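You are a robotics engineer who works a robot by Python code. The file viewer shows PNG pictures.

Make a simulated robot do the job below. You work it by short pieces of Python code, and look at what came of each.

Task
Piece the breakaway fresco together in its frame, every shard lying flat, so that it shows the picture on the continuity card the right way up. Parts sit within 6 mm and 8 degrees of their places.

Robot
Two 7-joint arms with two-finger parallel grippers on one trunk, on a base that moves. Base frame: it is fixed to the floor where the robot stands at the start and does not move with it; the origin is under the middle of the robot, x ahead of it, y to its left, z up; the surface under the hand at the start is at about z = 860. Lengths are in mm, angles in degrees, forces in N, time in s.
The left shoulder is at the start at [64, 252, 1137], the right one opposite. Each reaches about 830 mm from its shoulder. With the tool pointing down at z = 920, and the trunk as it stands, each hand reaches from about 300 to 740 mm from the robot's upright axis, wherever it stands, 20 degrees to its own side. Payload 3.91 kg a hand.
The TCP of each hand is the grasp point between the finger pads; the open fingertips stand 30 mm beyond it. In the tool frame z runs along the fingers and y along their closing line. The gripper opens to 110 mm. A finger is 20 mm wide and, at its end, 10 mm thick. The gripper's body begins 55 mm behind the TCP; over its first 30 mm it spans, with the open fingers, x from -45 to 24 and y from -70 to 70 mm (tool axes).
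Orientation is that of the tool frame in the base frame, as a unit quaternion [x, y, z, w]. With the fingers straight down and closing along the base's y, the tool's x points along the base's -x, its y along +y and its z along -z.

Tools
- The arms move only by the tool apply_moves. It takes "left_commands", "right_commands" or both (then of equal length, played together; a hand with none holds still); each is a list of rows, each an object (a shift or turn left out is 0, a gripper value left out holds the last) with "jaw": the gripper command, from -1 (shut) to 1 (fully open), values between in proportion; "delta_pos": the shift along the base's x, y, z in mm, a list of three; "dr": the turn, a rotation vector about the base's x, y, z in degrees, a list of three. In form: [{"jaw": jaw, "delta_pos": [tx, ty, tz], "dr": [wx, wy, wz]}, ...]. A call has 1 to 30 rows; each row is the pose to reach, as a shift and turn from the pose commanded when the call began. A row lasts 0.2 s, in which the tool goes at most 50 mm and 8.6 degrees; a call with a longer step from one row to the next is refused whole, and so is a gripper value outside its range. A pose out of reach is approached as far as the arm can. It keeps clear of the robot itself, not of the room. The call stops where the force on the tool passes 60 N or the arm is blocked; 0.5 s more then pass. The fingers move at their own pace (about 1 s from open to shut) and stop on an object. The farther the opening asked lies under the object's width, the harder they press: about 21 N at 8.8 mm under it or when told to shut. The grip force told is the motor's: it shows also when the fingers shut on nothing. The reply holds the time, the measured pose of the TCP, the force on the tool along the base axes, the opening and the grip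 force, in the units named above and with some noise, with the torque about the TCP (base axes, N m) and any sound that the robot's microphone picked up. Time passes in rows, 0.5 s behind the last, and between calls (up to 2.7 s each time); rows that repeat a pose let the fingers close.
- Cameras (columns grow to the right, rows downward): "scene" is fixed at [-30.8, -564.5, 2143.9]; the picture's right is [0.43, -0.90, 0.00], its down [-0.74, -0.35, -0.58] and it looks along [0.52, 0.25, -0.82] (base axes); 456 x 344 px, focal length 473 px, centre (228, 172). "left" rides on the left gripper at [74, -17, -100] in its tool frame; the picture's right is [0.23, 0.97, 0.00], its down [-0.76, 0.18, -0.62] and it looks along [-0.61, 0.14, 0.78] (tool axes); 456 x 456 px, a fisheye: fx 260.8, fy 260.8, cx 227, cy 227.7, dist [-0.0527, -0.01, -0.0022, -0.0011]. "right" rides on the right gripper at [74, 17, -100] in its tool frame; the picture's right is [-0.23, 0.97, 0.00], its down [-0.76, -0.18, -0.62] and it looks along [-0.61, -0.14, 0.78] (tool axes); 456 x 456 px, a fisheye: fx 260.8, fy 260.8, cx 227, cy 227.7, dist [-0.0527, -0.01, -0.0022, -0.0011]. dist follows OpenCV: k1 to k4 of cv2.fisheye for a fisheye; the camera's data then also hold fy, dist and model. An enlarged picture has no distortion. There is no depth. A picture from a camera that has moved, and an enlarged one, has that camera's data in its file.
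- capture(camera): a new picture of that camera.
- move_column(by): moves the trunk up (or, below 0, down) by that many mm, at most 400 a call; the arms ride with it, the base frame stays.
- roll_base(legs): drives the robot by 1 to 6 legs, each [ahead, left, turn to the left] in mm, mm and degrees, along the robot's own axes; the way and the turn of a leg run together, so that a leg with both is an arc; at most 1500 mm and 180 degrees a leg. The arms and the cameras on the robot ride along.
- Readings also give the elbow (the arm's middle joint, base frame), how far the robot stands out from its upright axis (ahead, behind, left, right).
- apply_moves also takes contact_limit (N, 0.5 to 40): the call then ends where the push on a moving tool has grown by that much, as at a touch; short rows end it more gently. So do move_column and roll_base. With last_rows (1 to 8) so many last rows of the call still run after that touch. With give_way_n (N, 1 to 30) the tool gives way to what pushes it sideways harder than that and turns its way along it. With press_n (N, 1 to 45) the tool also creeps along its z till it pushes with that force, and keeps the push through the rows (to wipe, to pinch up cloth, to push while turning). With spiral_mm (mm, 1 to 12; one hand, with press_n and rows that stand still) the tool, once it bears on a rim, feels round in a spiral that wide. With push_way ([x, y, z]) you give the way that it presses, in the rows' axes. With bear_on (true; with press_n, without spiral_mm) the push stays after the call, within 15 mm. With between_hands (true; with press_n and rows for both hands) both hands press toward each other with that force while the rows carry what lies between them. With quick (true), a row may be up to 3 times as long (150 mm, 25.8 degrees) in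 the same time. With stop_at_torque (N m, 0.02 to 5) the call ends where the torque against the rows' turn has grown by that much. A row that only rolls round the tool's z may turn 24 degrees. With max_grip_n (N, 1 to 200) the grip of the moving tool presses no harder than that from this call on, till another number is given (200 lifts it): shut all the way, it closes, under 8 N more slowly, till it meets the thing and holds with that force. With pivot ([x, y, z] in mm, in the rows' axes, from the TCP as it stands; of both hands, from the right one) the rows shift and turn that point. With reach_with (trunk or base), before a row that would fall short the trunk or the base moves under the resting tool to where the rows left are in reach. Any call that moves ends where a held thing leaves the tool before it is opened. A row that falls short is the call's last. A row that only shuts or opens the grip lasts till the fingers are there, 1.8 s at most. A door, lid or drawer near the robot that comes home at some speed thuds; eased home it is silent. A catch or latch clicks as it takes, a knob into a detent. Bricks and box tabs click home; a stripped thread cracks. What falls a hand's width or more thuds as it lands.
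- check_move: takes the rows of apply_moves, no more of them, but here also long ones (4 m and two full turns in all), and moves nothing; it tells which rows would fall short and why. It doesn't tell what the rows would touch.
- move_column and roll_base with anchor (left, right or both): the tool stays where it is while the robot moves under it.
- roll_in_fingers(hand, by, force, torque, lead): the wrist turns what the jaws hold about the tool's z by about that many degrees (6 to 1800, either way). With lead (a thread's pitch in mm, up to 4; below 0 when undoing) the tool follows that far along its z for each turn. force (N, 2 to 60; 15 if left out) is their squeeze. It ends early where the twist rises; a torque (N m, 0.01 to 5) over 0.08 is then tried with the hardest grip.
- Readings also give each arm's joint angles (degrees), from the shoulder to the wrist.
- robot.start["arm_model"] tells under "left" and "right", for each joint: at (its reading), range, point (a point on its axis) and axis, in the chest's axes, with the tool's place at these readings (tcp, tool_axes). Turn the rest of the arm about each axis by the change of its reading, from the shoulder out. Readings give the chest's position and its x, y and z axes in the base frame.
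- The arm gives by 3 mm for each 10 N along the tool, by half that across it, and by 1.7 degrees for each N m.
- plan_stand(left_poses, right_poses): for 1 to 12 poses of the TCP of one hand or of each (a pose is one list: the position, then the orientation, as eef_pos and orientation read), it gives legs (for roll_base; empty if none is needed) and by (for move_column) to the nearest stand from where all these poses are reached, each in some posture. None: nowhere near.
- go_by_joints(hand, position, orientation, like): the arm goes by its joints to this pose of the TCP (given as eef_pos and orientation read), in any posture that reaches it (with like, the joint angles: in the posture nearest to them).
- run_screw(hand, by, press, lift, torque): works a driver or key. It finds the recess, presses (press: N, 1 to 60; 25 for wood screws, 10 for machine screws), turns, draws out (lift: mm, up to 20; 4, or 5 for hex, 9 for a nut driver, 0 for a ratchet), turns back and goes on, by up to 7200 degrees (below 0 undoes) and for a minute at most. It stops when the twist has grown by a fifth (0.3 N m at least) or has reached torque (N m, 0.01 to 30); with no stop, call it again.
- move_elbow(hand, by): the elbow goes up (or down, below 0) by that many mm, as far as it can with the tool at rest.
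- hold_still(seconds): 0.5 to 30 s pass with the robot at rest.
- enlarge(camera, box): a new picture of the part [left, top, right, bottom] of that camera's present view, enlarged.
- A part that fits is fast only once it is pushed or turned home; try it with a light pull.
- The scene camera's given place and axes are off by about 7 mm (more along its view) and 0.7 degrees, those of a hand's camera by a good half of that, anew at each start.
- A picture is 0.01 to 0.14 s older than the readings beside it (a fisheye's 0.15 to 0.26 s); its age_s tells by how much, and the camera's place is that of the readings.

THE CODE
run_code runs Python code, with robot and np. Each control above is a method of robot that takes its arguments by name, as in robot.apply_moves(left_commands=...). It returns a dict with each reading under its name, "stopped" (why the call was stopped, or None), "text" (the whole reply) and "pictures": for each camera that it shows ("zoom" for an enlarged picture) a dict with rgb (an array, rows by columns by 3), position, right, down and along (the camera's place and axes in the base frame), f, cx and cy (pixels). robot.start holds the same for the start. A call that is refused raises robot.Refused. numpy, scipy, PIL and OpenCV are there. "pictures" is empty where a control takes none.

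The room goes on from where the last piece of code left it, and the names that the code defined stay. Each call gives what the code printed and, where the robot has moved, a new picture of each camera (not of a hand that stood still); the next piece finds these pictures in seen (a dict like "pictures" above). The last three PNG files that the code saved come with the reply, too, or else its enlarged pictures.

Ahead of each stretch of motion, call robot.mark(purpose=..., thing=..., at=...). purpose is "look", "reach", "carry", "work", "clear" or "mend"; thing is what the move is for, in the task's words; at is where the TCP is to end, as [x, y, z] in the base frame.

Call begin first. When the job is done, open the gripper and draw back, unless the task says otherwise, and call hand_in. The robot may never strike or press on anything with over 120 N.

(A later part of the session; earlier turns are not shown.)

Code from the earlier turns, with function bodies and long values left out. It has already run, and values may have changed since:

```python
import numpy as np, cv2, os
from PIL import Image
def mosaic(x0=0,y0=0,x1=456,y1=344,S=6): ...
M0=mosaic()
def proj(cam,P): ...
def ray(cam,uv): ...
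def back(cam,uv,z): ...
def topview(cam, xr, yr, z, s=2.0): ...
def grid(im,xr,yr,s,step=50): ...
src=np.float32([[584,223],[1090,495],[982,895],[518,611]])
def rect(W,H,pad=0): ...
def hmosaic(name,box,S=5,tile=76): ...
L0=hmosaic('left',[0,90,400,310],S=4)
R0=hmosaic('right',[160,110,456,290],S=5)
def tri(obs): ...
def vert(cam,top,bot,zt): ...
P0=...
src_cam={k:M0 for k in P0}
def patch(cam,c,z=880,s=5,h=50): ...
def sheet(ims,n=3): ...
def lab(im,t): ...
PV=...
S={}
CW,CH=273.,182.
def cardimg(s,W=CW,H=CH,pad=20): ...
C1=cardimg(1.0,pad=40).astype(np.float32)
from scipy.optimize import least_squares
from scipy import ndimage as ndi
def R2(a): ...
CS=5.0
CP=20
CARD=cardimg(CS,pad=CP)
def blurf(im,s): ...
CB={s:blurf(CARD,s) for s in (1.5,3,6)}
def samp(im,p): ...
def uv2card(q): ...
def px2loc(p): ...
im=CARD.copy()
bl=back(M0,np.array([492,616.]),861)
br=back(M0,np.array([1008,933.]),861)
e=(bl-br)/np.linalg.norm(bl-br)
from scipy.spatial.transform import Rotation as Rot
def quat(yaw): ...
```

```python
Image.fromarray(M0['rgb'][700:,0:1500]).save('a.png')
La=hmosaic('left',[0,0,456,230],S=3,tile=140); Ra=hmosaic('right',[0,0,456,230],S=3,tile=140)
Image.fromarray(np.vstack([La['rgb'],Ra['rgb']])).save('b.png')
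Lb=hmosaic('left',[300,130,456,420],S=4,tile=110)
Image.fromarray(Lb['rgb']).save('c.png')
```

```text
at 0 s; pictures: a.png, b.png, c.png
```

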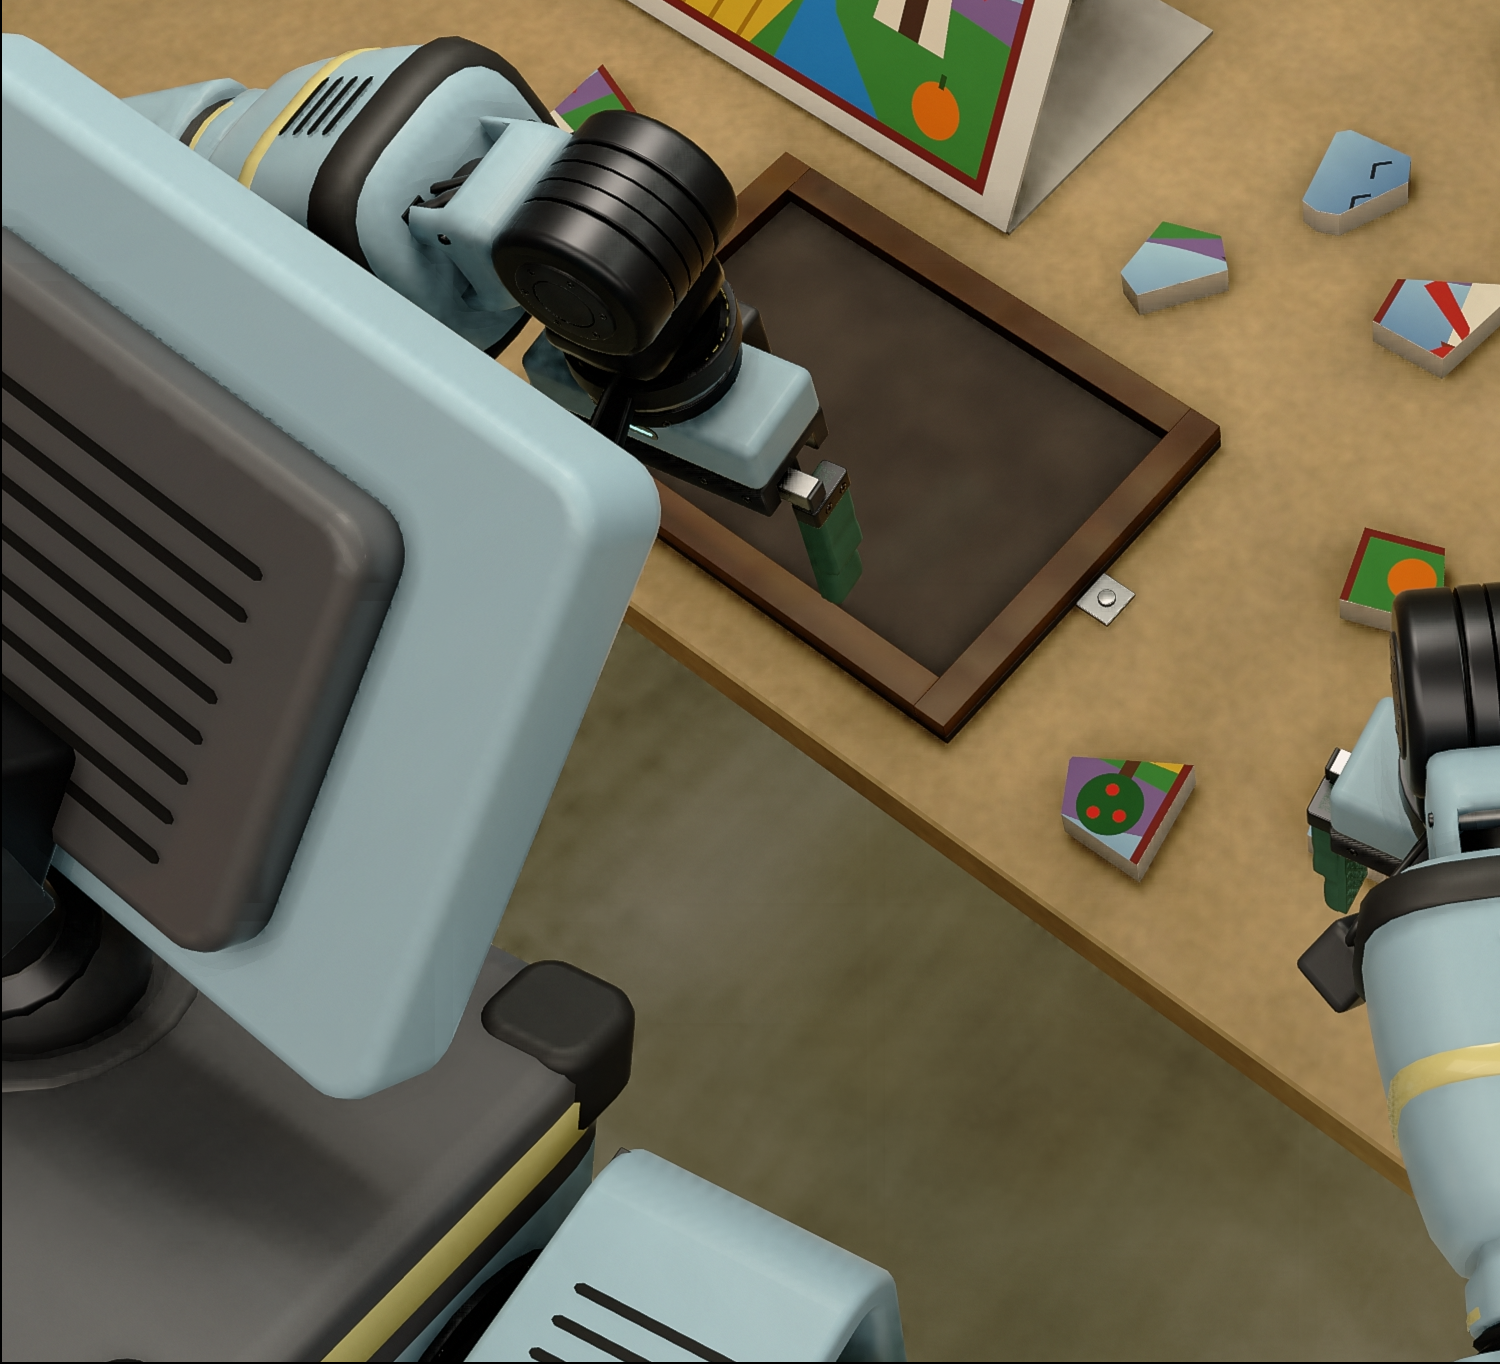

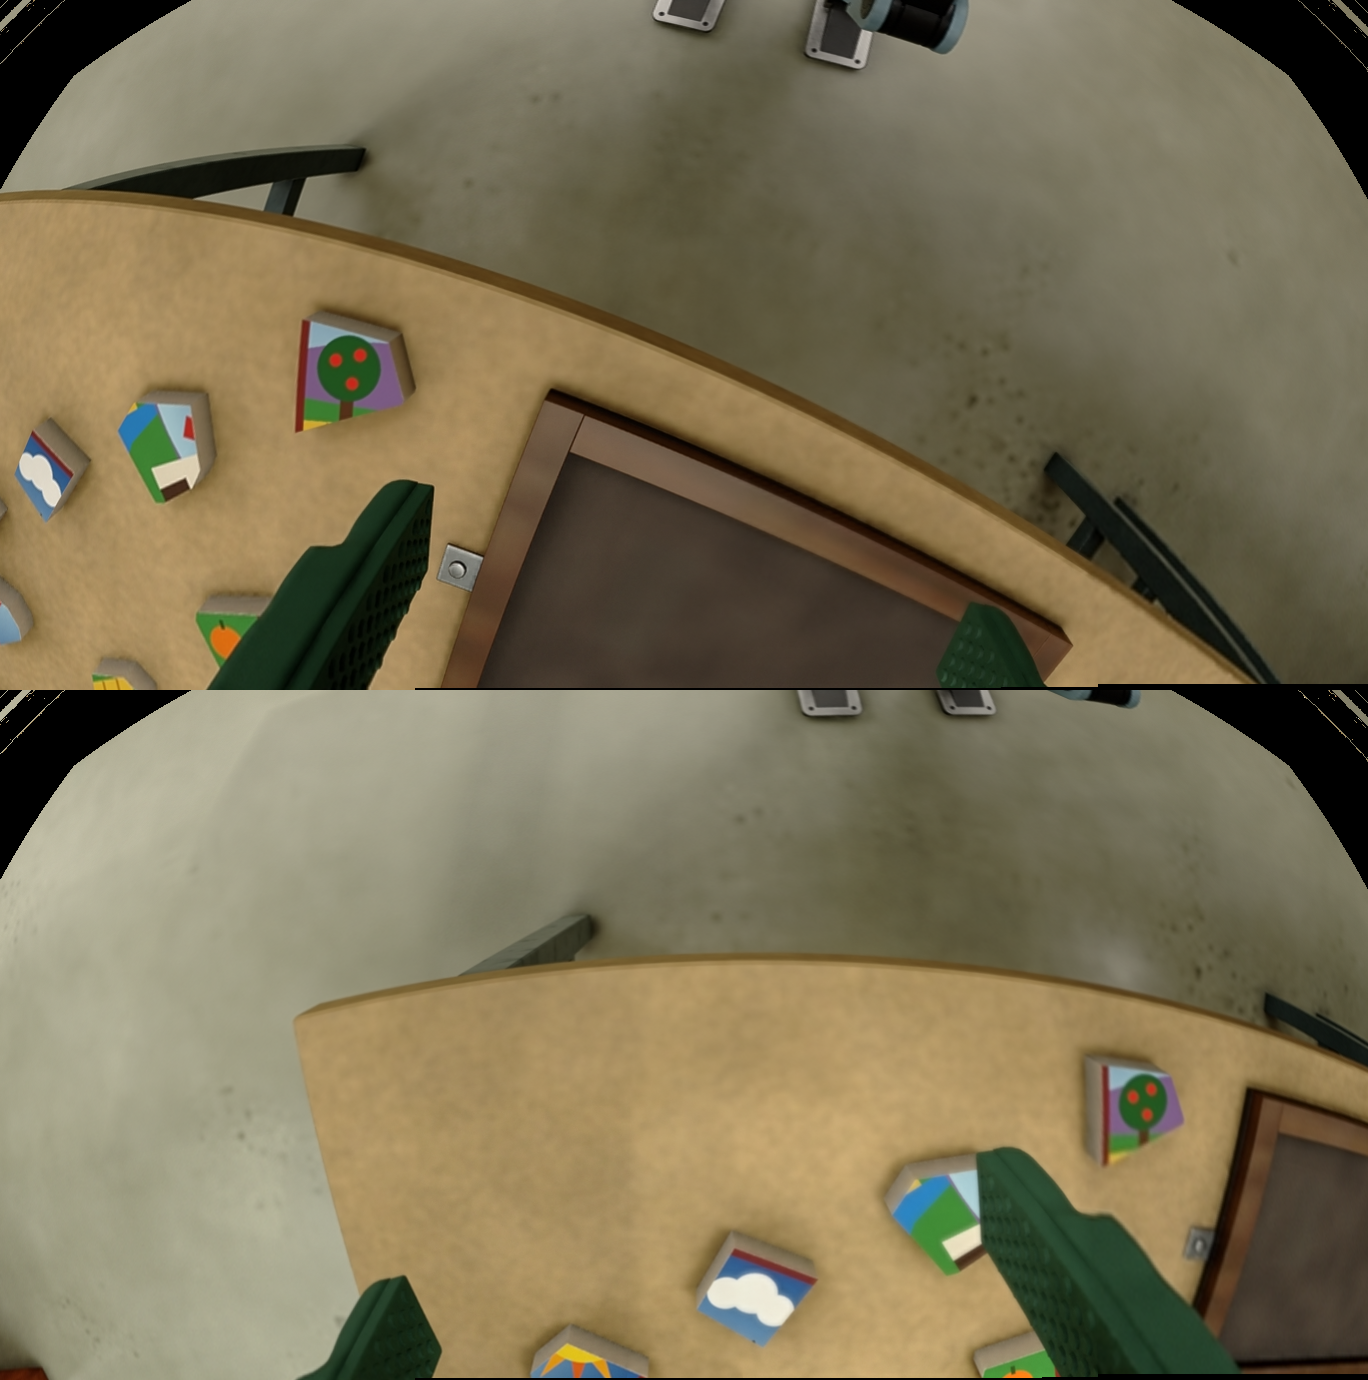

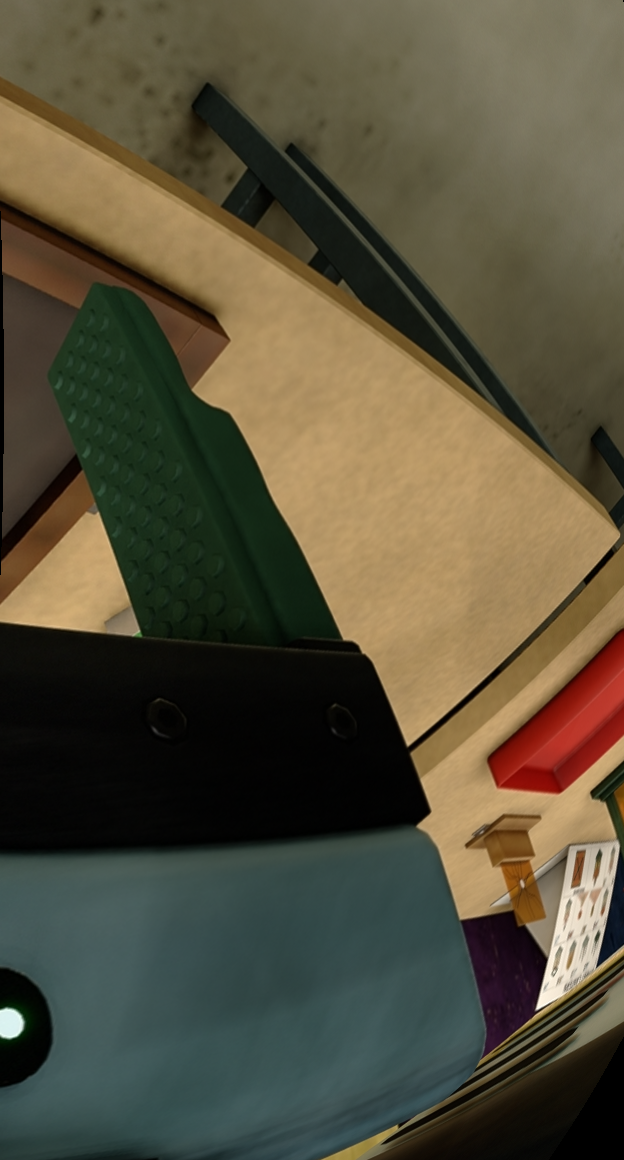

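```python
Lw=robot.start['pictures']['left'];Rw=robot.start['pictures']['right']
print('feet',back(Lw,np.array([[228,10.],[278,22]]),30),back(Rw,np.array([[277,8.],[323,8]]),30))
print('knee',tri([(Lw,(313,16)),(Rw,(376,5))]))
print('legs',back(Lw,np.array([[121,51.],[350,153]]),0),back(Rw,np.array([[197,77.]]),0))
st=robot.start
def chk(hand,p,yaw=0,state=None):
    s=state or st
    d=np.array(p,float)-s[hand+'_eef_pos']
    return robot.check_move(**{hand+'_commands':[dict(delta_pos=d.tolist(),dr=[0,0,float(yaw)])]})
r=chk('right',[300,-100,903]); print(r.keys()); print(r['text'])
for p in ([200,-100,903],[250,100,903],[400,200,903],[690,-250,903],[720,-250,903],[150,-500,903]):
    print(p,chk('right',p)['text'])
```

```text
feet [[118.43878384 -99.05284893  30.        ]
 [117.92435128 122.97814903  30.        ]] [[  90.51185773 -121.46941137   30.        ]
 [  90.40828663  104.77980687   30.        ]]
knee (array([122.27285385, 160.6325058 , 433.13453376]), [[1.2, -2.2], [0.2, 2.0]])
legs [[ 382.67660144 -551.20051345    0.        ]
 [ 646.85912929  700.70998206    0.        ]] [[ 376.04895641 -555.95195105    0.        ]]
dict_keys(['stopped', 'text', 'right hand would fall short', 'pictures'])
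right hand would fall short: row 1 (row 1: joint 1, 2 at its end (1 is at the shoulder); short by 7.0 mm and 0.0 degrees; another posture of the arm reaches the last pose; with reach_with the robot looks for a place from which the rows are in reach)
[200, -100, 903] right hand would fall short: row 1 (row 1: joint 4 at its end (1 is at the shoulder); short by 242.0 mm and 0.0 degrees; the last pose is in reach with the trunk moved by 100.0 mm; with reach_with the robot looks for a place from which the rows are in reach)
[250, 100, 903] right hand would fall short: row 1 (row 1: joint 2 at its end (1 is at the shoulder); short by 230.0 mm and 0.0 degrees; another posture of the arm reaches the last pose; with reach_with the robot looks for a place from which the rows are in reach)
[400, 200, 903] right hand would fall short: row 1 (row 1: the arm would meet the other arm; short by 350.0 mm and 0.0 degrees; no clear posture reaches the last pose from here; it does with the base 71.0 mm ahead and 71.0 to the left; it does with the tool turned by [11.0, -11.0, 0.0] degrees about the base axes; with reach_with the robot looks for a place from which the rows are in reach)
[690, -250, 903] right hand would fall short: row 1 (row 1: joint 2 at its end (1 is at the shoulder); short by 72.0 mm and 0.0 degrees; another posture of the arm reaches the last pose; with reach_with the robot looks for a place from which the rows are in reach)
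[720, -250, 903] right hand would fall short: row 1 (row 1: joint 2 at its end (1 is at the shoulder); short by 102.0 mm and 0.0 degrees; the last pose is in reach with the trunk moved by -100.0 mm; with reach_with the robot looks for a place from which the rows are in reach)
[150, -500, 903] every row is in reach
at 0 s; pictures: scene
```

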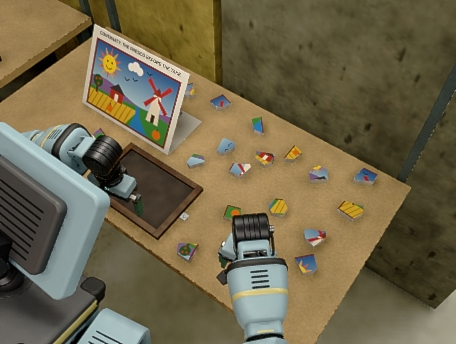

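```python
AM=robot.start['arm_model']
def rotm(ax,a):
    ax=np.asarray(ax,float); ax=ax/np.linalg.norm(ax); K=np.array([[0,-ax[2],ax[1]],[ax[2],0,-ax[0]],[-ax[1],ax[0],0]]); a=np.radians(a)
    return np.eye(3)+np.sin(a)*K+(1-np.cos(a))*K@K
def fkc(h,q,full=False):
    m=AM[h]; R=np.eye(3); t=np.zeros(3); pts=[];axs=[]
    for i in range(7):
        p=np.array(m['point'][i]); a=np.array(m['axis'][i]); a=a/np.linalg.norm(a)
        pts.append(R@p+t); axs.append(R@a)
        Ri=rotm(a,q[i]-m['at'][i]); t=R@(p-Ri@p)+t; R=R@Ri
    P=R@np.array(m['tcp'])+t; T=R@np.array(m['tool_axes']).T
    return (P,T,np.array(pts),np.array(axs)) if full else (P,T)
for h in ('left','right'):
    P,T,pts,axs=fkc(h,[0,0,0,0,0,0,0],True); print(h,np.round(P,1)); print(np.round(T,2)); print(np.round(pts,1)); print(np.round(axs,2))
    C=np.array(st['chest axes']).T; P,T,pts,axs=fkc(h,st[h+'_joint angles'],True); print(np.round(pts@C.T+st['chest position'],1), st[h+'_elbow'])
```

```text
left [  20.  252. -830.]
[[-1.  0.  0.]
 [ 0.  1. -0.]
 [-0. -0. -1.]]
[[  20.   182.     0. ]
 [  20.   252.     0. ]
 [  20.   252.   -99.8]
 [  50.   252.  -332.8]
 [  20.   252.  -431.1]
 [  20.   252.  -640.1]
 [  20.   252.  -695.1]]
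[[ 0. -1.  0.]
 [ 1.  0.  0.]
 [-0.  0.  1.]
 [ 0. -1.  0.]
 [-0.  0.  1.]
 [-0. -1.  0.]
 [-0.  0.  1.]]
[[  63.1  181.1 1136. ]
 [  63.1  251.1 1136. ]
 [ 161.   261.9 1151.8]
 [ 391.2  258.7 1198.6]
 [ 423.8  168.3 1235. ]
 [ 430.6  -29.6 1301.8]
 [ 430.6  -29.6 1246.8]] [392.8, 261.3, 1197.8]
right [  20.1 -252.  -830. ]
[[-1. -0.  0.]
 [ 0.  1. -0.]
 [-0. -0. -1.]]
[[  20.  -182.     0. ]
 [  20.  -252.     0. ]
 [  20.  -252.   -99.9]
 [  50.  -252.  -332.8]
 [  20.1 -252.  -431.2]
 [  20.1 -252.  -640. ]
 [  20.2 -252.  -695. ]]
[[ 0. -1.  0.]
 [-1.  0. -0.]
 [ 0.  0. -1.]
 [ 0. -1.  0.]
 [ 0. -0. -1.]
 [ 0. -1.  0.]
 [ 0. -0. -1.]]
[[  63.1 -182.9 1136. ]
 [  63.1 -252.9 1136. ]
 [  69.1 -343.5 1177.6]
 [ 111.5 -549.3 1282.5]
 [ 208.  -522.3 1305.4]
 [ 386.7 -415.7 1323.1]
 [ 386.8 -415.7 1268.1]] [111.7, -546.7, 1284.9]
at 0 s; pictures: none, as the robot has not moved
```

```python
import re
for x in (700,740,770,800,840,880,920):
    t=chk('right',[x,-252,903])['text']; print(x,t[t.find('degrees;')+8:t.find('with reach_with')], '|', robot.plan_stand(right_poses=[[x,-252,903]+quat(0)])['text'].replace('\n',' '))
for p in ([150,-100],[150,-250],[200,-250],[200,0],[250,0],[150,0],[200,100],[100,-400],[300,0],[300,100]):
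    t=chk('right',p+[903])['text']; print(p,t[t.find('degrees;')+8:t.find('with reach_with')])
```

```text
700  another posture of the arm reaches the last pose;  | legs: [[150.0, 0.0, 0.0]] by: 0.0
740  no clear posture reaches the last pose from here; it does with the base 100.0 mm ahead and 0.0 to the left; it does with the tool turned by [0.0, -30.0, 0.0] degrees about the base axes;  | legs: [[150.0, 0.0, 0.0]] by: -100.0
770  no clear posture reaches the last pose from here; it does with the base 100.0 mm ahead and 0.0 to the left and the trunk moved by -150.0;  | legs: [[225.0, 0.0, 0.0]] by: 0.0
800  no clear posture reaches the last pose from here; it does with the base 200.0 mm ahead and 0.0 to the left;  | legs: [[225.0, 0.0, 0.0]] by: 0.0
840  no clear posture reaches the last pose from here; it does with the base 200.0 mm ahead and 0.0 to the left;  | legs: [[300.0, 0.0, 0.0]] by: 0.0
880  no clear posture reaches the last pose from here; it does with the base 300.0 mm ahead and 0.0 to the left;  | legs: [[300.0, 0.0, 0.0]] by: 0.0
920  no clear posture reaches the last pose from here; it does with the base 300.0 mm ahead and 0.0 to the left;  | legs: [[375.0, 75.0, 0.0]] by: 0.0
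[150, -100]  no clear posture reaches the last pose from here; it does with the base -71.0 mm ahead and -71.0 to the left; 
[150, -250]  the last pose is in reach with the trunk moved by -400.0 mm; 
[200, -250]  the last pose is in reach with the trunk moved by -350.0 mm; 
[200, 0]  the last pose is in reach with the trunk moved by 50.0 mm; 
[250, 0]  another posture of the arm reaches the last pose; 
[150, 0]  no clear posture reaches the last pose from here; it does with the base -100.0 mm ahead and 0.0 to the left; 
[200, 100]  the last pose is in reach with the trunk moved by 50.0 mm; 
[100, -400]  the last pose is in reach with the trunk moved by -300.0 mm; 
[300, 0]  another posture of the arm reaches the last pose; 
[300, 100]  another posture of the arm reaches the last pose;
at 0 s; pictures: scene
```

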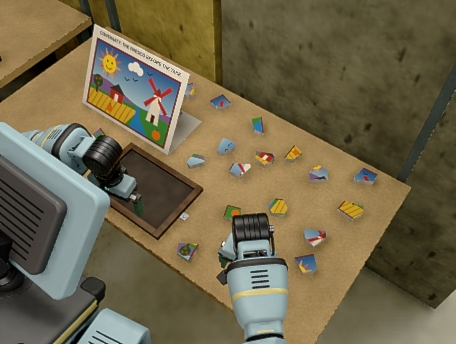

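```python
R0b=hmosaic('right',[90,180,166,256],S=6)
def toolR(s,h): return Rot.from_quat(s[h+'_orientation']).as_matrix()
for h,c in (('left',L0),('right',R0),('right',R0b)):
    T=toolR(st,h); P=np.array(st[h+'_eef_pos'])
    print(h,'cam in tool',(c['position']-P)@T, np.round(np.array([c['right'],c['down'],c['along']])@T,4))
    for y in (-55,55):
        for x in (10,-10):
            print(x,y,proj(c,P+T@np.array([x,y,30.])).round(1))
def crop(c,u,v,r=110,s=3): return cv2.resize(np.clip(c['rgb'][max(v-r,0):v+r,max(u-r,0):u+r]*1.0,0,255).astype(np.uint8),None,fx=s,fy=s,interpolation=cv2.INTER_CUBIC)
g=lambda im:(255*(im/255.)**0.6).astype(np.uint8)
Image.fromarray(g(sheet([crop(L0,560,350),crop(L0,1290,500),crop(R0b,230,200),crop(R0,860,300)],2))).save('a.png')
print(st['right_eef_pos'],st['right_orientation'],st['right_joint angles'])
```

```text
left cam in tool [  74.3  -18.3 -100.3] [[ 2.285e-01  9.736e-01  4.000e-04]
 [-7.613e-01  1.789e-01 -6.232e-01]
 [-6.068e-01  1.421e-01  7.820e-01]]
10 -55 [549.7 274.7]
-10 -55 [542.5 393.9]
10 55 [1277.5  426.1]
-10 55 [1228.5  526.8]
right cam in tool [  75.898648     15.4        -100.75199865] [[-0.2282  0.9736  0.0011]
 [-0.7631 -0.1782 -0.6212]
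 [-0.6045 -0.1425  0.7837]]
10 -55 [-99.5 438.8]
-10 -55 [-39.5 564.5]
10 55 [807.5 254.4]
-10 55 [814.6 401.6]
right cam in tool [  75.898648     15.4        -100.75199865] [[-0.2282  0.9736  0.0011]
 [-0.7631 -0.1782 -0.6212]
 [-0.6045 -0.1425  0.7837]]
10 -55 [300.6 106.6]
-10 -55 [372.6 257.5]
10 55 [1389.  -114.7]
-10 55 [1397.5   61.9]
[387.8, -414.2, 1133.5] [0.0, 1.0, 0.0, 0.001] [18.6, 114.9, 25.7, 112.1, 119.0, -94.8, 30.8]
at 0 s; pictures: a.png
```

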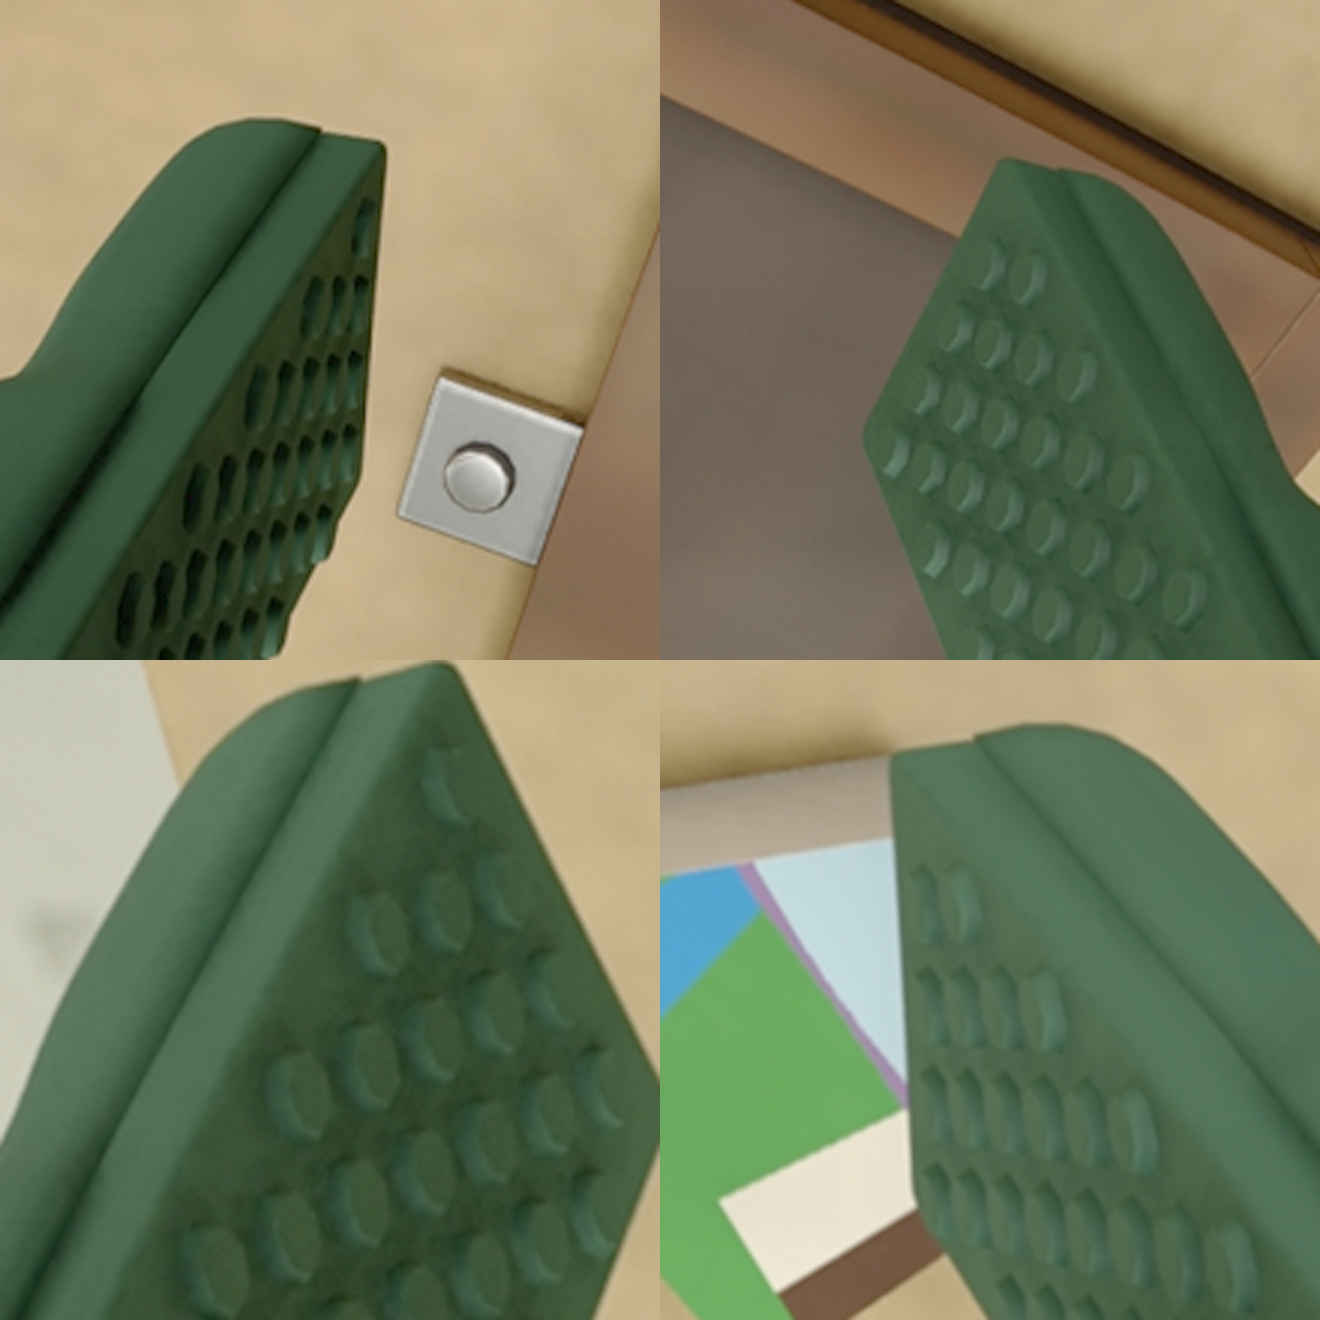

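```python
np.set_printoptions(suppress=True,precision=4,linewidth=200)
for i in range(3):
    r=robot.capture(camera='right'); c=r['pictures']['right']; print(r.keys(),r['text'],c['position'],c['right'],c['along'])
r=robot.hold_still(seconds=0.5); print(r['text'])
r=robot.hold_still(seconds=0.5); print(r['right_eef_pos'],r['right_orientation'],r['right_joint angles'],r['robot x, y, heading'],r['chest position'])
r=robot.capture(camera='right'); c=r['pictures']['right']; print(r['text'],c['position'],c['right'],c['along'])
```

```text
dict_keys(['stopped', 'text', 'taken', 'pictures']) taken [ 311.7 -398.8 1234.1] [ 0.2282  0.9736 -0.0006] [ 0.6061 -0.1425 -0.7825]
dict_keys(['stopped', 'text', 'taken', 'pictures']) taken [ 311.7 -398.8 1234.1] [ 0.2282  0.9736 -0.0006] [ 0.6061 -0.1425 -0.7825]
dict_keys(['stopped', 'text', 'taken', 'pictures']) taken [ 311.7 -398.8 1234.1] [ 0.2282  0.9736 -0.0006] [ 0.6061 -0.1425 -0.7825]
t: 0.5
left_eef_pos: [431.6, -28.7, 1113.1]
left_orientation: [0.001, 1.0, 0.0, 0.0]
left_wrist_force: [0.4, 0.4, -0.3]
left_mean force: [0.02, 0.22, -0.02]
left_moment: [0.01, 0.01, 0.03]
left_width: 110.1
left_finger_force: 0.0
left_joint angles: [126.0, 6.2, -71.9, 91.1, 100.1, -108.6, 88.1]
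left_elbow: [392.8, 261.3, 1197.8]
right_eef_pos: [387.8, -414.2, 1133.5]
right_orientation: [0.0, 1.0, 0.0, 0.001]
right_wrist_force: [0.0, -0.2, 0.1]
right_mean force: [0.02, 0.36, 0.09]
right_moment: [0.0, -0.01, 0.01]
right_width: 109.6
right_finger_force: 0.0
right_joint angles: [18.6, 114.9, 25.7, 112.1, 119.0, -94.8, 30.8]
right_elbow: [111.7, -546.7, 1284.9]
trunk travel left (down, up): [-400.0, 114.0]
robot x, y, heading: [2.2, -4.6, 0.0]
stands out: [484.0, 291.0, 323.0, 627.0]
chest position: [45.2, -0.9, 1145.0]
chest axes: [[0.8926, 0.0, -0.4508], [0.0, 1.0, 0.0], [0.4508, 0.0, 0.8926]]
[387.8, -414.2, 1133.5] [0.0, 1.0, 0.0, 0.001] [18.6, 114.9, 25.7, 112.1, 119.0, -94.8, 30.8] [2.2, -4.6, 0.0] [45.2, -0.9, 1145.0]
taken [ 311.7 -398.7 1234.1] [ 0.2282  0.9736 -0.0006] [ 0.6062 -0.1426 -0.7825]
at 1 s; pictures: scene
```

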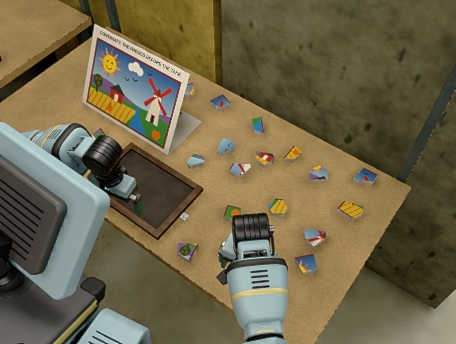

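```python
def corr(cam,p):
    # p: shift (3, camera axes, mm), turn (3, camera axes, deg)
    A=np.array([cam['right'],cam['down'],cam['along']]).T
    U,_,Vt=np.linalg.svd(A); A=U@Vt
    B=A@Rot.from_rotvec(p[3:6],degrees=True).as_matrix()
    c=dict(cam); c.update(position=cam['position']+A@p[:3],right=B[:,0],down=B[:,1],along=B[:,2]); return c
def patchpt(cam,c,px,z=880,s=5,h=50):
    px=np.array(px,float)%500
    return proj(cam,np.array([c[0]+h-px[1]/s,c[1]+h-px[0]/s,z]))
mp=lambda k,i: patchpt(M0,P0[k],PV[k][i])
OB=[ # (plane, [(cam key, cam, uv)])
('p',[('L',L0,(393.5,217)),('R',R0,(1038,246.5)),('S',M0,mp('tree',0))]),
('p',[('L',L0,(404,66)),('R',R0,(1037,76)),('S',M0,mp('tree',1))]),
('p',[('L',L0,(520,96.5)),('R',R0,(1151,93)),('S',M0,mp('tree',2))]),
('p',[('L',L0,(448,120)),('R',R0,(1088.5,128.5)),('S',M0,patchpt(M0,P0['tree'],(285,1296)))]),
('p',[('L',L0,(470,152)),('R',R0,(1112,158)),('S',M0,patchpt(M0,P0['tree'],(236,1241)))]),
('p',[('R',R0,(183,690)),('S',M0,mp('sunT',0))]),
('p',[('R',R0,(279,596)),('S',M0,mp('sunT',4))]),
('p',[('R',R0,(145,539)),('S',M0,mp('sunT',3))]),
('p',[('R',R0,(216,796)),('S',M0,patchpt(M0,P0['mill'],(361,744)))]),
('p',[('R',R0,(871,661)),('S',M0,mp('BR',1))]),
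('p',[('R',R0,(971,627)),('S',M0,mp('BR',0))]),
('p',[('L',L0,(42,214)),('R',R0,(423,380))]),
('p',[('L',L0,(98,272)),('R',R0,(563,432))]),
('p',[('L',L0,(62,335)),('R',R0,(472,545))]),
('p',[('L',L0,(157,215)),('R',R0,(687,323))]),
('p',[('L',L0,(165,622)),('S',M0,mp('field',1))]),
('p',[('L',L0,(197,621.5)),('S',M0,mp('field',0))]),
('p',[('L',L0,(123,541)),('S',M0,mp('field',3))]),
('p',[('L',L0,(70,779)),('S',M0,mp('bird1',0))]),
('p',[('L',L0,(21,648)),('S',M0,mp('BL',4))]),
('f',[('L',L0,(727,173)),('R',R0,(1304,123)),('S',M0,(944,1425.5))]),
('f',[('L',L0,(760,241)),('R',R0,(1331,187)),('S',M0,(940,1376.5))]),
('f',[('L',L0,(618,609)),('S',M0,(1167,1132))]),
('f',[('L',L0,(568,623)),('S',M0,(1219.5,1126.5))]),
('f',[('L',L0,(1151,775)),('S',M0,(788.2,889.8))]),
('t',[('L',L0,(735,158)),('R',R0,(1279,112)),('S',M0,(948,1443))]),
('t',[('R',R0,(1009,58)),('S',M0,(1139.5,1582.5))]),
]
FT=[('L',L0,(10,-55),(579,287.7)),('L',L0,(-10,-55),(570.7,400.7)),('L',L0,(10,55),(1293.7,441)),('L',L0,(-10,55),(1246.7,535)),
    ('R',R0b,(10,-54.8),(270,89)),('R',R0b,(-10,-54.8),(342.7,236)),('R',R0,(10,54.8),(826.7,220.7)),('R',R0,(-10,54.8),(834.3,371))]
TP={'L':(np.array(st['left_eef_pos']),toolR(st,'left')),'R':(np.array(st['right_eef_pos']),toolR(st,'right'))}
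x0=np.r_[np.zeros(18),880,878,860,1,0,np.array([back(o[1][0][1],np.array(o[1][0][2],float),880)[:2] for o in OB]).ravel()]
def ba(x,show=False):
    cp=dict(L=x[:6],R=x[6:12],S=x[12:18]); zz=dict(p=x[18],f=x[19],t=x[20]); r=[]
    for i,(pl,ob) in enumerate(OB):
        P=np.r_[x[23+2*i:25+2*i],zz[pl]]
        e=[proj(corr(c,cp[k]),P)-uv for k,c,uv in ob]; r+=e
        if show: print(i,P.round(1),np.round(e,1).tolist())
    for k,c,(a,b),uv in FT:
        e=proj(corr(c,cp[k]),TP[k][0]+TP[k][1]@np.array([a*x[21],b+np.sign(b)*x[22],30]))-uv; r.append(e/2)
        if show: print(k,e.round(1))
    r+=[x[:6]/[2,2,4,.25,.25,.25],x[6:12]/[2,2,4,.25,.25,.25],x[12:18]/[4,4,8,.45,.45,.45],[(x[21]-1)/.05,x[22]/.5]]
    return np.concatenate(r)
r=least_squares(ba,x0,loss='soft_l1'); ba(r.x,True); print(r.x[:6],r.x[6:12],r.x[12:18],r.x[18:23]); print(np.sqrt(np.diag(np.linalg.inv(r.jac.T@r.jac)))[:23])
CP_={'left':r.x[:6].copy(),'right':r.x[6:12].copy(),'scene':r.x[12:18].copy()}
```

```text
0 [ 505.7 -210.3  879.2] [[0.8, -0.1], [-0.4, 0.0], [0.2, -0.0]]
1 [ 446.2 -209.8  879.2] [[0.1, -0.2], [0.1, 0.1], [0.2, 0.0]]
2 [ 454.2 -163.5  879.2] [[-1.0, 0.3], [0.4, -0.7], [-0.3, -0.5]]
3 [ 465.5 -190.   879.2] [[0.1, -0.1], [0.2, -0.0], [0.3, 0.1]]
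4 [ 476.7 -180.2  879.2] [[0.1, -0.4], [0.2, 0.1], [0.4, -0.1]]
5 [ 622.3 -529.3  879.2] [[0.1, 0.2], [-0.0, 0.3]]
6 [ 587.9 -483.3  879.2] [[0.2, 0.3], [-0.0, 0.5]]
7 [ 553.3 -520.8  879.2] [[-0.5, 0.1], [-0.6, -0.4]]
8 [ 680.4 -534.5  879.2] [[0.1, -0.0], [0.1, 0.0]]
9 [ 673.  -271.   879.2] [[-0.1, -0.2], [-0.0, -0.2]]
10 [ 666.5 -227.6  879.2] [[0.1, -0.1], [0.2, -0.0]]
11 [ 515.9 -418.4  879.2] [[0.7, 0.1], [-0.2, -0.1]]
12 [ 544.3 -378.5  879.2] [[-0.1, 0.5], [-0.0, -0.4]]
13 [ 581.5 -414.8  879.2] [[-0.8, 1.8], [0.1, -0.8]]
14 [ 513.7 -334.5  879.2] [[-0.2, -0.6], [0.2, 0.4]]
15 [ 759.4 -378.4  879.2] [[4.9, 0.4], [0.5, 1.3]]
16 [ 752.2 -355.2  879.2] [[0.2, 0.2], [0.1, 0.3]]
17 [ 704.5 -398.8  879.2] [[0.1, -0.8], [0.1, -0.6]]
18 [ 990.2 -574.8  879.2] [[-0.1, 1.7], [-0.0, 0.5]]
19 [ 807.5 -542.2  879.2] [[-1.0, -26.0], [-0.1, -11.7]]
20 [471.1 -86.7 879. ] [[-0.9, -0.6], [1.7, 7.8], [-0.8, 0.6]]
21 [494.2 -70.8 879. ] [[0.1, 0.6], [-1.2, 0.0], [-1.0, 0.6]]
22 [ 675.6 -106.6  879. ] [[0.9, -0.5], [1.3, -0.1]]
23 [ 690.5 -130.   879. ] [[0.3, -0.2], [0.4, -0.0]]
24 [728.9 167.2 879. ] [[-0.5, 0.5], [-0.7, 0.3]]
25 [471.1 -86.5 860.8] [[-0.1, -0.4], [-0.5, 0.3], [-0.7, -0.5]]
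26 [ 445.7 -210.5  860.8] [[0.0, -0.5], [0.4, -0.6]]
L [0.1 0.1]
L [-0.7 -0.7]
L [0.2 1. ]
L [0.2 0.2]
R [-0.3 -0.6]
R [1.  3.4]
R [-0.5 -0. ]
R [-0.3 -1.7]
[-4.3736 -0.6894 -2.1991  0.2798  0.2131 -0.2071] [ 0.5881  1.5421  8.7712 -0.0537 -0.0488  0.4521] [ 1.2386 -2.1383 -8.1396  0.069  -0.0339  0.2888] [879.2334 879.037  860.8443   0.9488   0.0878]
[0.3394 0.5104 1.3872 0.1621 0.0991 0.0844 0.4252 0.4364 1.2886 0.1437 0.1398 0.0797 3.3662 3.5627 3.6454 0.1516 0.135  0.1033 1.8471 2.0149 2.1557 0.0152 0.484 ]
at 1 s; pictures: none, as the robot has not moved
```

```python
def edge_pts(imf,A,B,n=60,hw=4,t0=.05,t1=.95,step=.25):
    A=np.array(A,float);B=np.array(B,float); d=(B-A)/np.linalg.norm(B-A); nn=np.array([-d[1],d[0]])
    ts=np.linspace(t0,t1,n); ss=np.arange(-hw,hw+1e-6,step)
    P=A+ts[:,None,None]*(B-A)+ss[None,:,None]*nn
    v=samp(imf,P.reshape(-1,2)).reshape(n,len(ss),3)
    g=np.linalg.norm(np.gradient(v,axis=1),axis=2)
    g=ndi.gaussian_filter1d(g,2,axis=1); i=np.clip(g.argmax(1),1,len(ss)-2); j=np.arange(n)
    den=g[j,i-1]-2*g[j,i]+g[j,i+1]; off=np.where(np.abs(den)>1e-9,0.5*(g[j,i-1]-g[j,i+1])/np.where(np.abs(den)>1e-9,den,1),0)
    return A+ts[:,None]*(B-A)+(ss[i]+np.clip(off,-1,1)*step)[:,None]*nn, g[j,i]
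def fitline(P,w=None):
    w=np.ones(len(P)) if w is None else w.copy(); w0=w.copy()
    for _ in range(8):
        c=(P*w[:,None]).sum(0)/w.sum(); _,_,Vt=np.linalg.svd((P-c)*np.sqrt(w)[:,None]); n=Vt[1]; e=(P-c)@n
        s=max(1.5*np.median(np.abs(e)),1e-3); w=w0/(1+(e/(2*s))**2)**2
    return n,n@c
def inter(l1,l2): return np.linalg.solve(np.array([l1[0],l2[0]]),[l1[1],l2[1]])
Mf=blurf(M0['rgb'],0.6)
ls=[fitline(edge_pts(Mf,src[i],src[(i+1)%4],200,3.5)[0]) for i in range(4)]
src2=np.float32([inter(ls[i-1],ls[i]) for i in range(4)]); print(src2-src)
src=src2
Sc=corr(M0,CP_['scene']); Lc=corr(L0,CP_['left']); Rc=corr(R0,CP_['right'])
ZT=879.2
CW,CH=276.,184.
CARD=cardimg(CS,CW,CH,pad=CP); CB={s:blurf(CARD,s) for s in (1.5,3,6)}
def inside_pts(poly,er,step):
    lo=poly.min(0);hi=poly.max(0); g=np.stack(np.meshgrid(np.arange(lo[0],hi[0],step),np.arange(lo[1],hi[1],step)),-1).reshape(-1,2)
    return g[sdist(poly,g)<-er]
def ccw(p):
    return p if np.sum(p[:,0]*np.roll(p[:,1],-1)-p[:,1]*np.roll(p[:,0],-1))>0 else p[::-1].copy()
def normals(p):
    d=np.roll(p,-1,0)-p; d/=np.linalg.norm(d,axis=1)[:,None]; return np.c_[d[:,1],-d[:,0]]
def sdist(p,g):
    n=normals(p); return (g@n.T-(n*p).sum(1)).max(1)
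def w2q(pose,xy): return (xy-pose[1:3])@R2(pose[0])
def q2w(pose,q): return q@R2(pose[0]).T+pose[1:3]
def with_z(xy,z): return np.c_[xy,np.full(len(xy),z)]
S['BR']['px']=np.array([(596,163),(815,129),(892,320),(885,348),(690,378),(640,300)],float)%500; src_cam['BR']=R0
camc={id(M0):Sc,id(L0):Lc,id(R0):Rc}
imf={id(c):blurf(c['rgb'],0.7) for c in (M0,L0,R0)}
out=[]
for k,d in S.items():
    c0=src_cam[k]; c=camc[id(c0)]
    uv=np.array([patchpt(c0,P0[k],p) for p in d['px']]); W=back(c,uv,ZT)[:,:2]
    q=d['fit'][3]*px2loc(d['px'])@R2(d['fit'][0]).T+d['fit'][1:3]; q*=276/273
    Hh=(q-q.mean(0)).T@(W-W.mean(0)); th=np.degrees(np.arctan2(Hh[0,1]-Hh[1,0],Hh[0,0]+Hh[1,1]))
    Wc=W.mean(0); p=np.r_[th,q.mean(0),1,1]
    g=inside_pts(ccw(W),1.0,0.4) if k!='edgeR' else inside_pts(ccw(W[[0,1,2,4]]),1.0,0.4)
    col=samp(imf[id(c0)],proj(c,with_z(g,ZT)))
    for sg in (6,1.5):
        def res(p):
            cc=samp(CB[sg],uv2card(((g-Wc)@R2(p[0]))*p[3:5]+p[1:3]))
            A=np.c_[cc,np.ones(len(cc)),(g-Wc)/30]; lam=np.sqrt(len(cc))*3
            Wt=np.linalg.lstsq(np.vstack([A,lam*np.eye(6)[:3]]),np.vstack([col,lam*np.eye(3)]),rcond=None)[0]
            return np.r_[(A@Wt-col).ravel(),(p[3:5]-1)*1000]
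        r=least_squares(res,p,x_scale=[1,.5,.5,.01,.01],loss='soft_l1',f_scale=10); p=r.x
    d['W']=W; d['p5']=p; d['Wc']=Wc
    print(k,p.round(3),np.sqrt(np.mean(r.fun**2)).round(1),'W,H',(CW/p[3]).round(1),(CH/p[4]).round(1))
```

```text
[[-1.1953 -1.0855]
 [-0.7369 -0.2323]
 [-0.0392  0.2752]
 [-0.306   0.1756]]
sunL [-126.779 -108.139   24.834    0.986    0.997] 5.8 W,H 279.8 184.5
TR [-29.174 105.662  62.988   0.983   0.995] 3.6 W,H 280.8 184.9
river [ 27.535  55.836 -74.171   0.995   1.006] 2.3 W,H 277.4 182.9
pump [169.78  -46.298 -74.153   0.988   0.994] 2.6 W,H 279.2 185.0
roof [-87.255 -64.314  13.42    0.989   0.998] 3.0 W,H 279.2 184.4
bird1 [-99.589  47.386  61.11    0.988   0.997] 2.7 W,H 279.2 184.5
birds [158.692  -5.028  22.421   0.986   1.006] 2.7 W,H 280.0 182.9
house [-100.657  -44.732  -30.382    0.987    0.997] 3.7 W,H 279.6 184.6
bladeR [ 89.25  105.81    9.141   0.988   0.997] 3.0 W,H 279.5 184.5
hill [108.466  11.779 -11.815   0.986   1.005] 2.8 W,H 280.0 183.2
BL [-106.463 -101.151  -63.799    0.989    0.998] 2.3 W,H 279.0 184.4
field [108.094   3.67  -62.05    0.987   0.998] 2.6 W,H 279.6 184.3
mill [-100.863   57.901   21.87     0.989    1.   ] 2.8 W,H 279.2 184.0
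sunT [-53.128 -46.903  61.605   0.991   0.998] 1.8 W,H 278.6 184.4
BR [ 98.427 110.116 -65.263   0.988   0.995] 2.4 W,H 279.3 184.9
tree [  89.729 -105.92   -19.86     0.987    0.998] 2.3 W,H 279.7 184.3
edgeR [-29.72  117.542 -26.16    0.989   0.996] 9.0 W,H 279.2 184.7
cloud [54.329  0.62  67.832  0.988  1.001] 3.3 W,H 279.2 183.8
base [ 24.627  61.238 -32.227   0.988   1.   ] 3.4 W,H 279.2 184.0
at 1 s; pictures: none, as the robot has not moved
```

```python
CW,CH=279.3,184.4
CARD=cardimg(CS,CW,CH,pad=CP); CB={s:blurf(CARD,s) for s in (1.5,3,6)}
def texfit(cam,imf_,g,pose,z,tex=None,sgs=(3,1.5)):
    col=samp(imf_,proj(cam,with_z(g,z))); gc=g.mean(0)
    p=np.r_[pose[0],w2q(pose,gc)]
    for sg in sgs:
        def res(p):
            cc=samp(CB[sg],uv2card((g-gc)@R2(p[0])+p[1:3]))
            A=np.c_[cc,np.ones(len(cc)),(g-gc)/30]; lam=np.sqrt(len(cc))*3
            Wt=np.linalg.lstsq(np.vstack([A,lam*np.eye(6)[:3]]),np.vstack([col,lam*np.eye(3)]),rcond=None)[0]
            return (A@Wt-col).ravel()
        r=least_squares(res,p,x_scale=[1,.5,.5],loss='soft_l1',f_scale=10); p=r.x
    return np.r_[p[0],gc-R2(p[0])@p[1:3]],np.sqrt(np.mean(r.fun**2))
def refine_poly(cam,imf_,W,z,hw=0.9,skip=()):
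    s=10.; lo=W.min(0)-5; hi=W.max(0)+5
    X,Y=np.meshgrid(np.arange(lo[0],hi[0],1/s),np.arange(lo[1],hi[1],1/s))
    uv=proj(cam,np.stack([X,Y,np.full_like(X,z)],-1)).astype(np.float32)
    im=cv2.remap(imf_,uv[...,0],uv[...,1],cv2.INTER_CUBIC)
    ls=[]
    for i in range(len(W)):
        A,B=W[i],W[(i+1)%len(W)]; L=np.linalg.norm(B-A); d=(B-A)/L; n=np.array([d[1],-d[0]])
        if i in skip or L<3: ls.append((n,n@A)); continue
        P,g=edge_pts(im,(A-lo)*s,(B-lo)*s,int(L*3),hw*s,0.8/L,1-0.8/L,0.5)
        ls.append(fitline(P/s+lo,np.minimum(g,np.median(g))))
    return np.array([inter(ls[i-1],ls[i]) for i in range(len(W))])
SK=dict(sunL=(2,3,4),BR=(4,),edgeR=(1,2,3))
for k,d in S.items():
    c0=src_cam[k]; c=camc[id(c0)]; W=d['W']; p=d['p5']
    pose=np.r_[p[0],d['Wc']-R2(p[0])@(p[1:3]*[CW/276,1])]
    g=inside_pts(ccw(W),1.0,0.4) if k!='edgeR' else inside_pts(ccw(W[[0,1,2,4]]),1.0,0.4)
    d['pose'],e=texfit(c,imf[id(c0)],g,pose,ZT)
    if k=='BR': W=W[:5]
    W2=refine_poly(c,imf[id(c0)],W,ZT,skip=SK.get(k,()))
    d['poly']=ccw(w2q(d['pose'],W2))
    print(k,d['pose'].round(2),round(e,1),np.abs(W2-W).max().round(2)); 
def drawlay(fn='lay.png'):
    im=CARD.copy()
    for k,d in S.items():
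        q=uv2card(d['poly']); cv2.polylines(im,[(q*16).astype(np.int32)],True,(255,255,255),1,cv2.LINE_AA,4); c=q.mean(0).astype(int); cv2.putText(im,k,(c[0]-25,c[1]),0,0.7,(255,0,255),2)
    Image.fromarray(im).save(fn)
def seams(polys,W=CW,H=CH,maxg=4):
    out=[]
    ks=list(polys)
    for a in ks:
        p=polys[a]; n=normals(p)
        for i in range(len(p)):
            A,B=p[i],p[(i+1)%len(p)]; L=np.linalg.norm(B-A)
            if L<8: continue
            ends=np.array([A+(B-A)*2/L,B-(B-A)*2/L])
            for nm,nw,o in (('wR',[1,0],W/2),('wL',[-1,0],W/2),('wT',[0,1],H/2),('wB',[0,-1],H/2)):
                if n[i]@nw>0.99 and (o-ends@nw).max()<maxg+2: out.append((a,nm,L,o-ends@nw))
            for b in ks:
                if b<=a: continue
                gp=sdist(polys[b],ends)
                if np.abs(gp).max()<maxg and (normals(polys[b])@n[i]).min()<-0.99: out.append((a,b,L,gp))
    return out
for s_ in seams({k:d['poly'] for k,d in S.items()}): print(s_[0],s_[1],round(s_[2]),s_[3].round(2))
drawlay()
```

```text
sunL [-126.75  974.9    47.17] 5.8 0.46
TR [-29.24 928.84 -15.52] 3.7 0.65
river [  27.53  928.   -142.59] 2.3 0.6
pump [ 169.78  885.55 -407.84] 2.7 0.33
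roof [ -87.26  897.09 -509.43] 3.0 0.79
bird1 [ -99.6  905.2 -530.5] 2.7 1.74
birds [158.49 880.21 -96.79] 2.7 0.96
house [-100.65  913.59 -309.79] 3.7 1.46
bladeR [  89.24  820.65 -313.36] 3.1 0.58
hill [108.51 772.35 -70.32] 2.7 0.65
BL [-106.44  849.12 -703.51] 2.4 0.31
field [ 108.07  670.07 -397.3 ] 2.6 0.88
mill [-100.89  668.84 -446.81] 2.8 0.91
sunT [ -53.13  562.86 -602.09] 1.8 0.63
BR [  98.4   596.56 -378.73] 2.4 1.3
tree [ 89.73 454.87 -70.77] 2.3 0.51
edgeR [-29.72 642.15 385.73] 9.0 0.22
cloud [  54.32  602.34 -454.57] 3.4 0.23
base [  24.66  458.32 -295.52] 3.4 1.44
sunL wL 21 [0.76 0.94]
TR bird1 34 [1.79 0.34]
TR mill 19 [1.46 2.14]
TR bladeR 46 [1.44 0.82]
TR wR 57 [0.66 0.66]
TR wT 58 [0.62 0.68]
river wB 78 [0.6  0.64]
pump wB 70 [0.6  0.64]
roof sunL 34 [0.82 0.16]
roof tree 29 [1.36 1.51]
roof sunT 32 [1.26 0.71]
bird1 mill 62 [1.23 1.33]
bird1 wT 50 [0.77 0.68]
bird1 cloud 52 [1.42 0.88]
birds hill 54 [0.82 0.64]
birds mill 12 [0.62 0.62]
birds cloud 44 [0.76 1.68]
birds sunT 18 [0.53 1.43]
birds roof 40 [0.96 0.91]
birds house 9 [1.13 0.92]
house pump 42 [0.66 0.54]
house roof 58 [1.8  1.52]
bladeR mill 52 [1.61 0.74]
bladeR wR 32 [0.72 0.71]
hill mill 19 [0.88 0.75]
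hill house 24 [1.07 0.97]
BL wB 57 [0.8  0.71]
BL pump 40 [0.9  1.02]
BL house 25 [1.02 1.41]
BL tree 61 [1.34 1.08]
BL wL 39 [0.62 0.61]
field hill 35 [1.3  1.48]
field house 31 [1.8  1.36]
field pump 35 [1.27 1.63]
field wB 24 [0.62 0.63]
field river 36 [1.45 1.32]
sunT wT 57 [0.59 0.66]
BR river 40 [1.23 1.44]
BR wB 43 [0.57 0.49]
tree wL 60 [0.68 0.67]
edgeR wR 45 [0.66 0.74]
cloud wT 49 [0.71 0.66]
cloud sunT 43 [1.63 1.41]
base bladeR 13 [0.92 1.01]
base mill 38 [0.84 1.6 ]
base hill 42 [0.82 1.49]
base field 23 [1.22 1.66]
base river 51 [1.56 1.53]
at 1 s; pictures: lay.png
```

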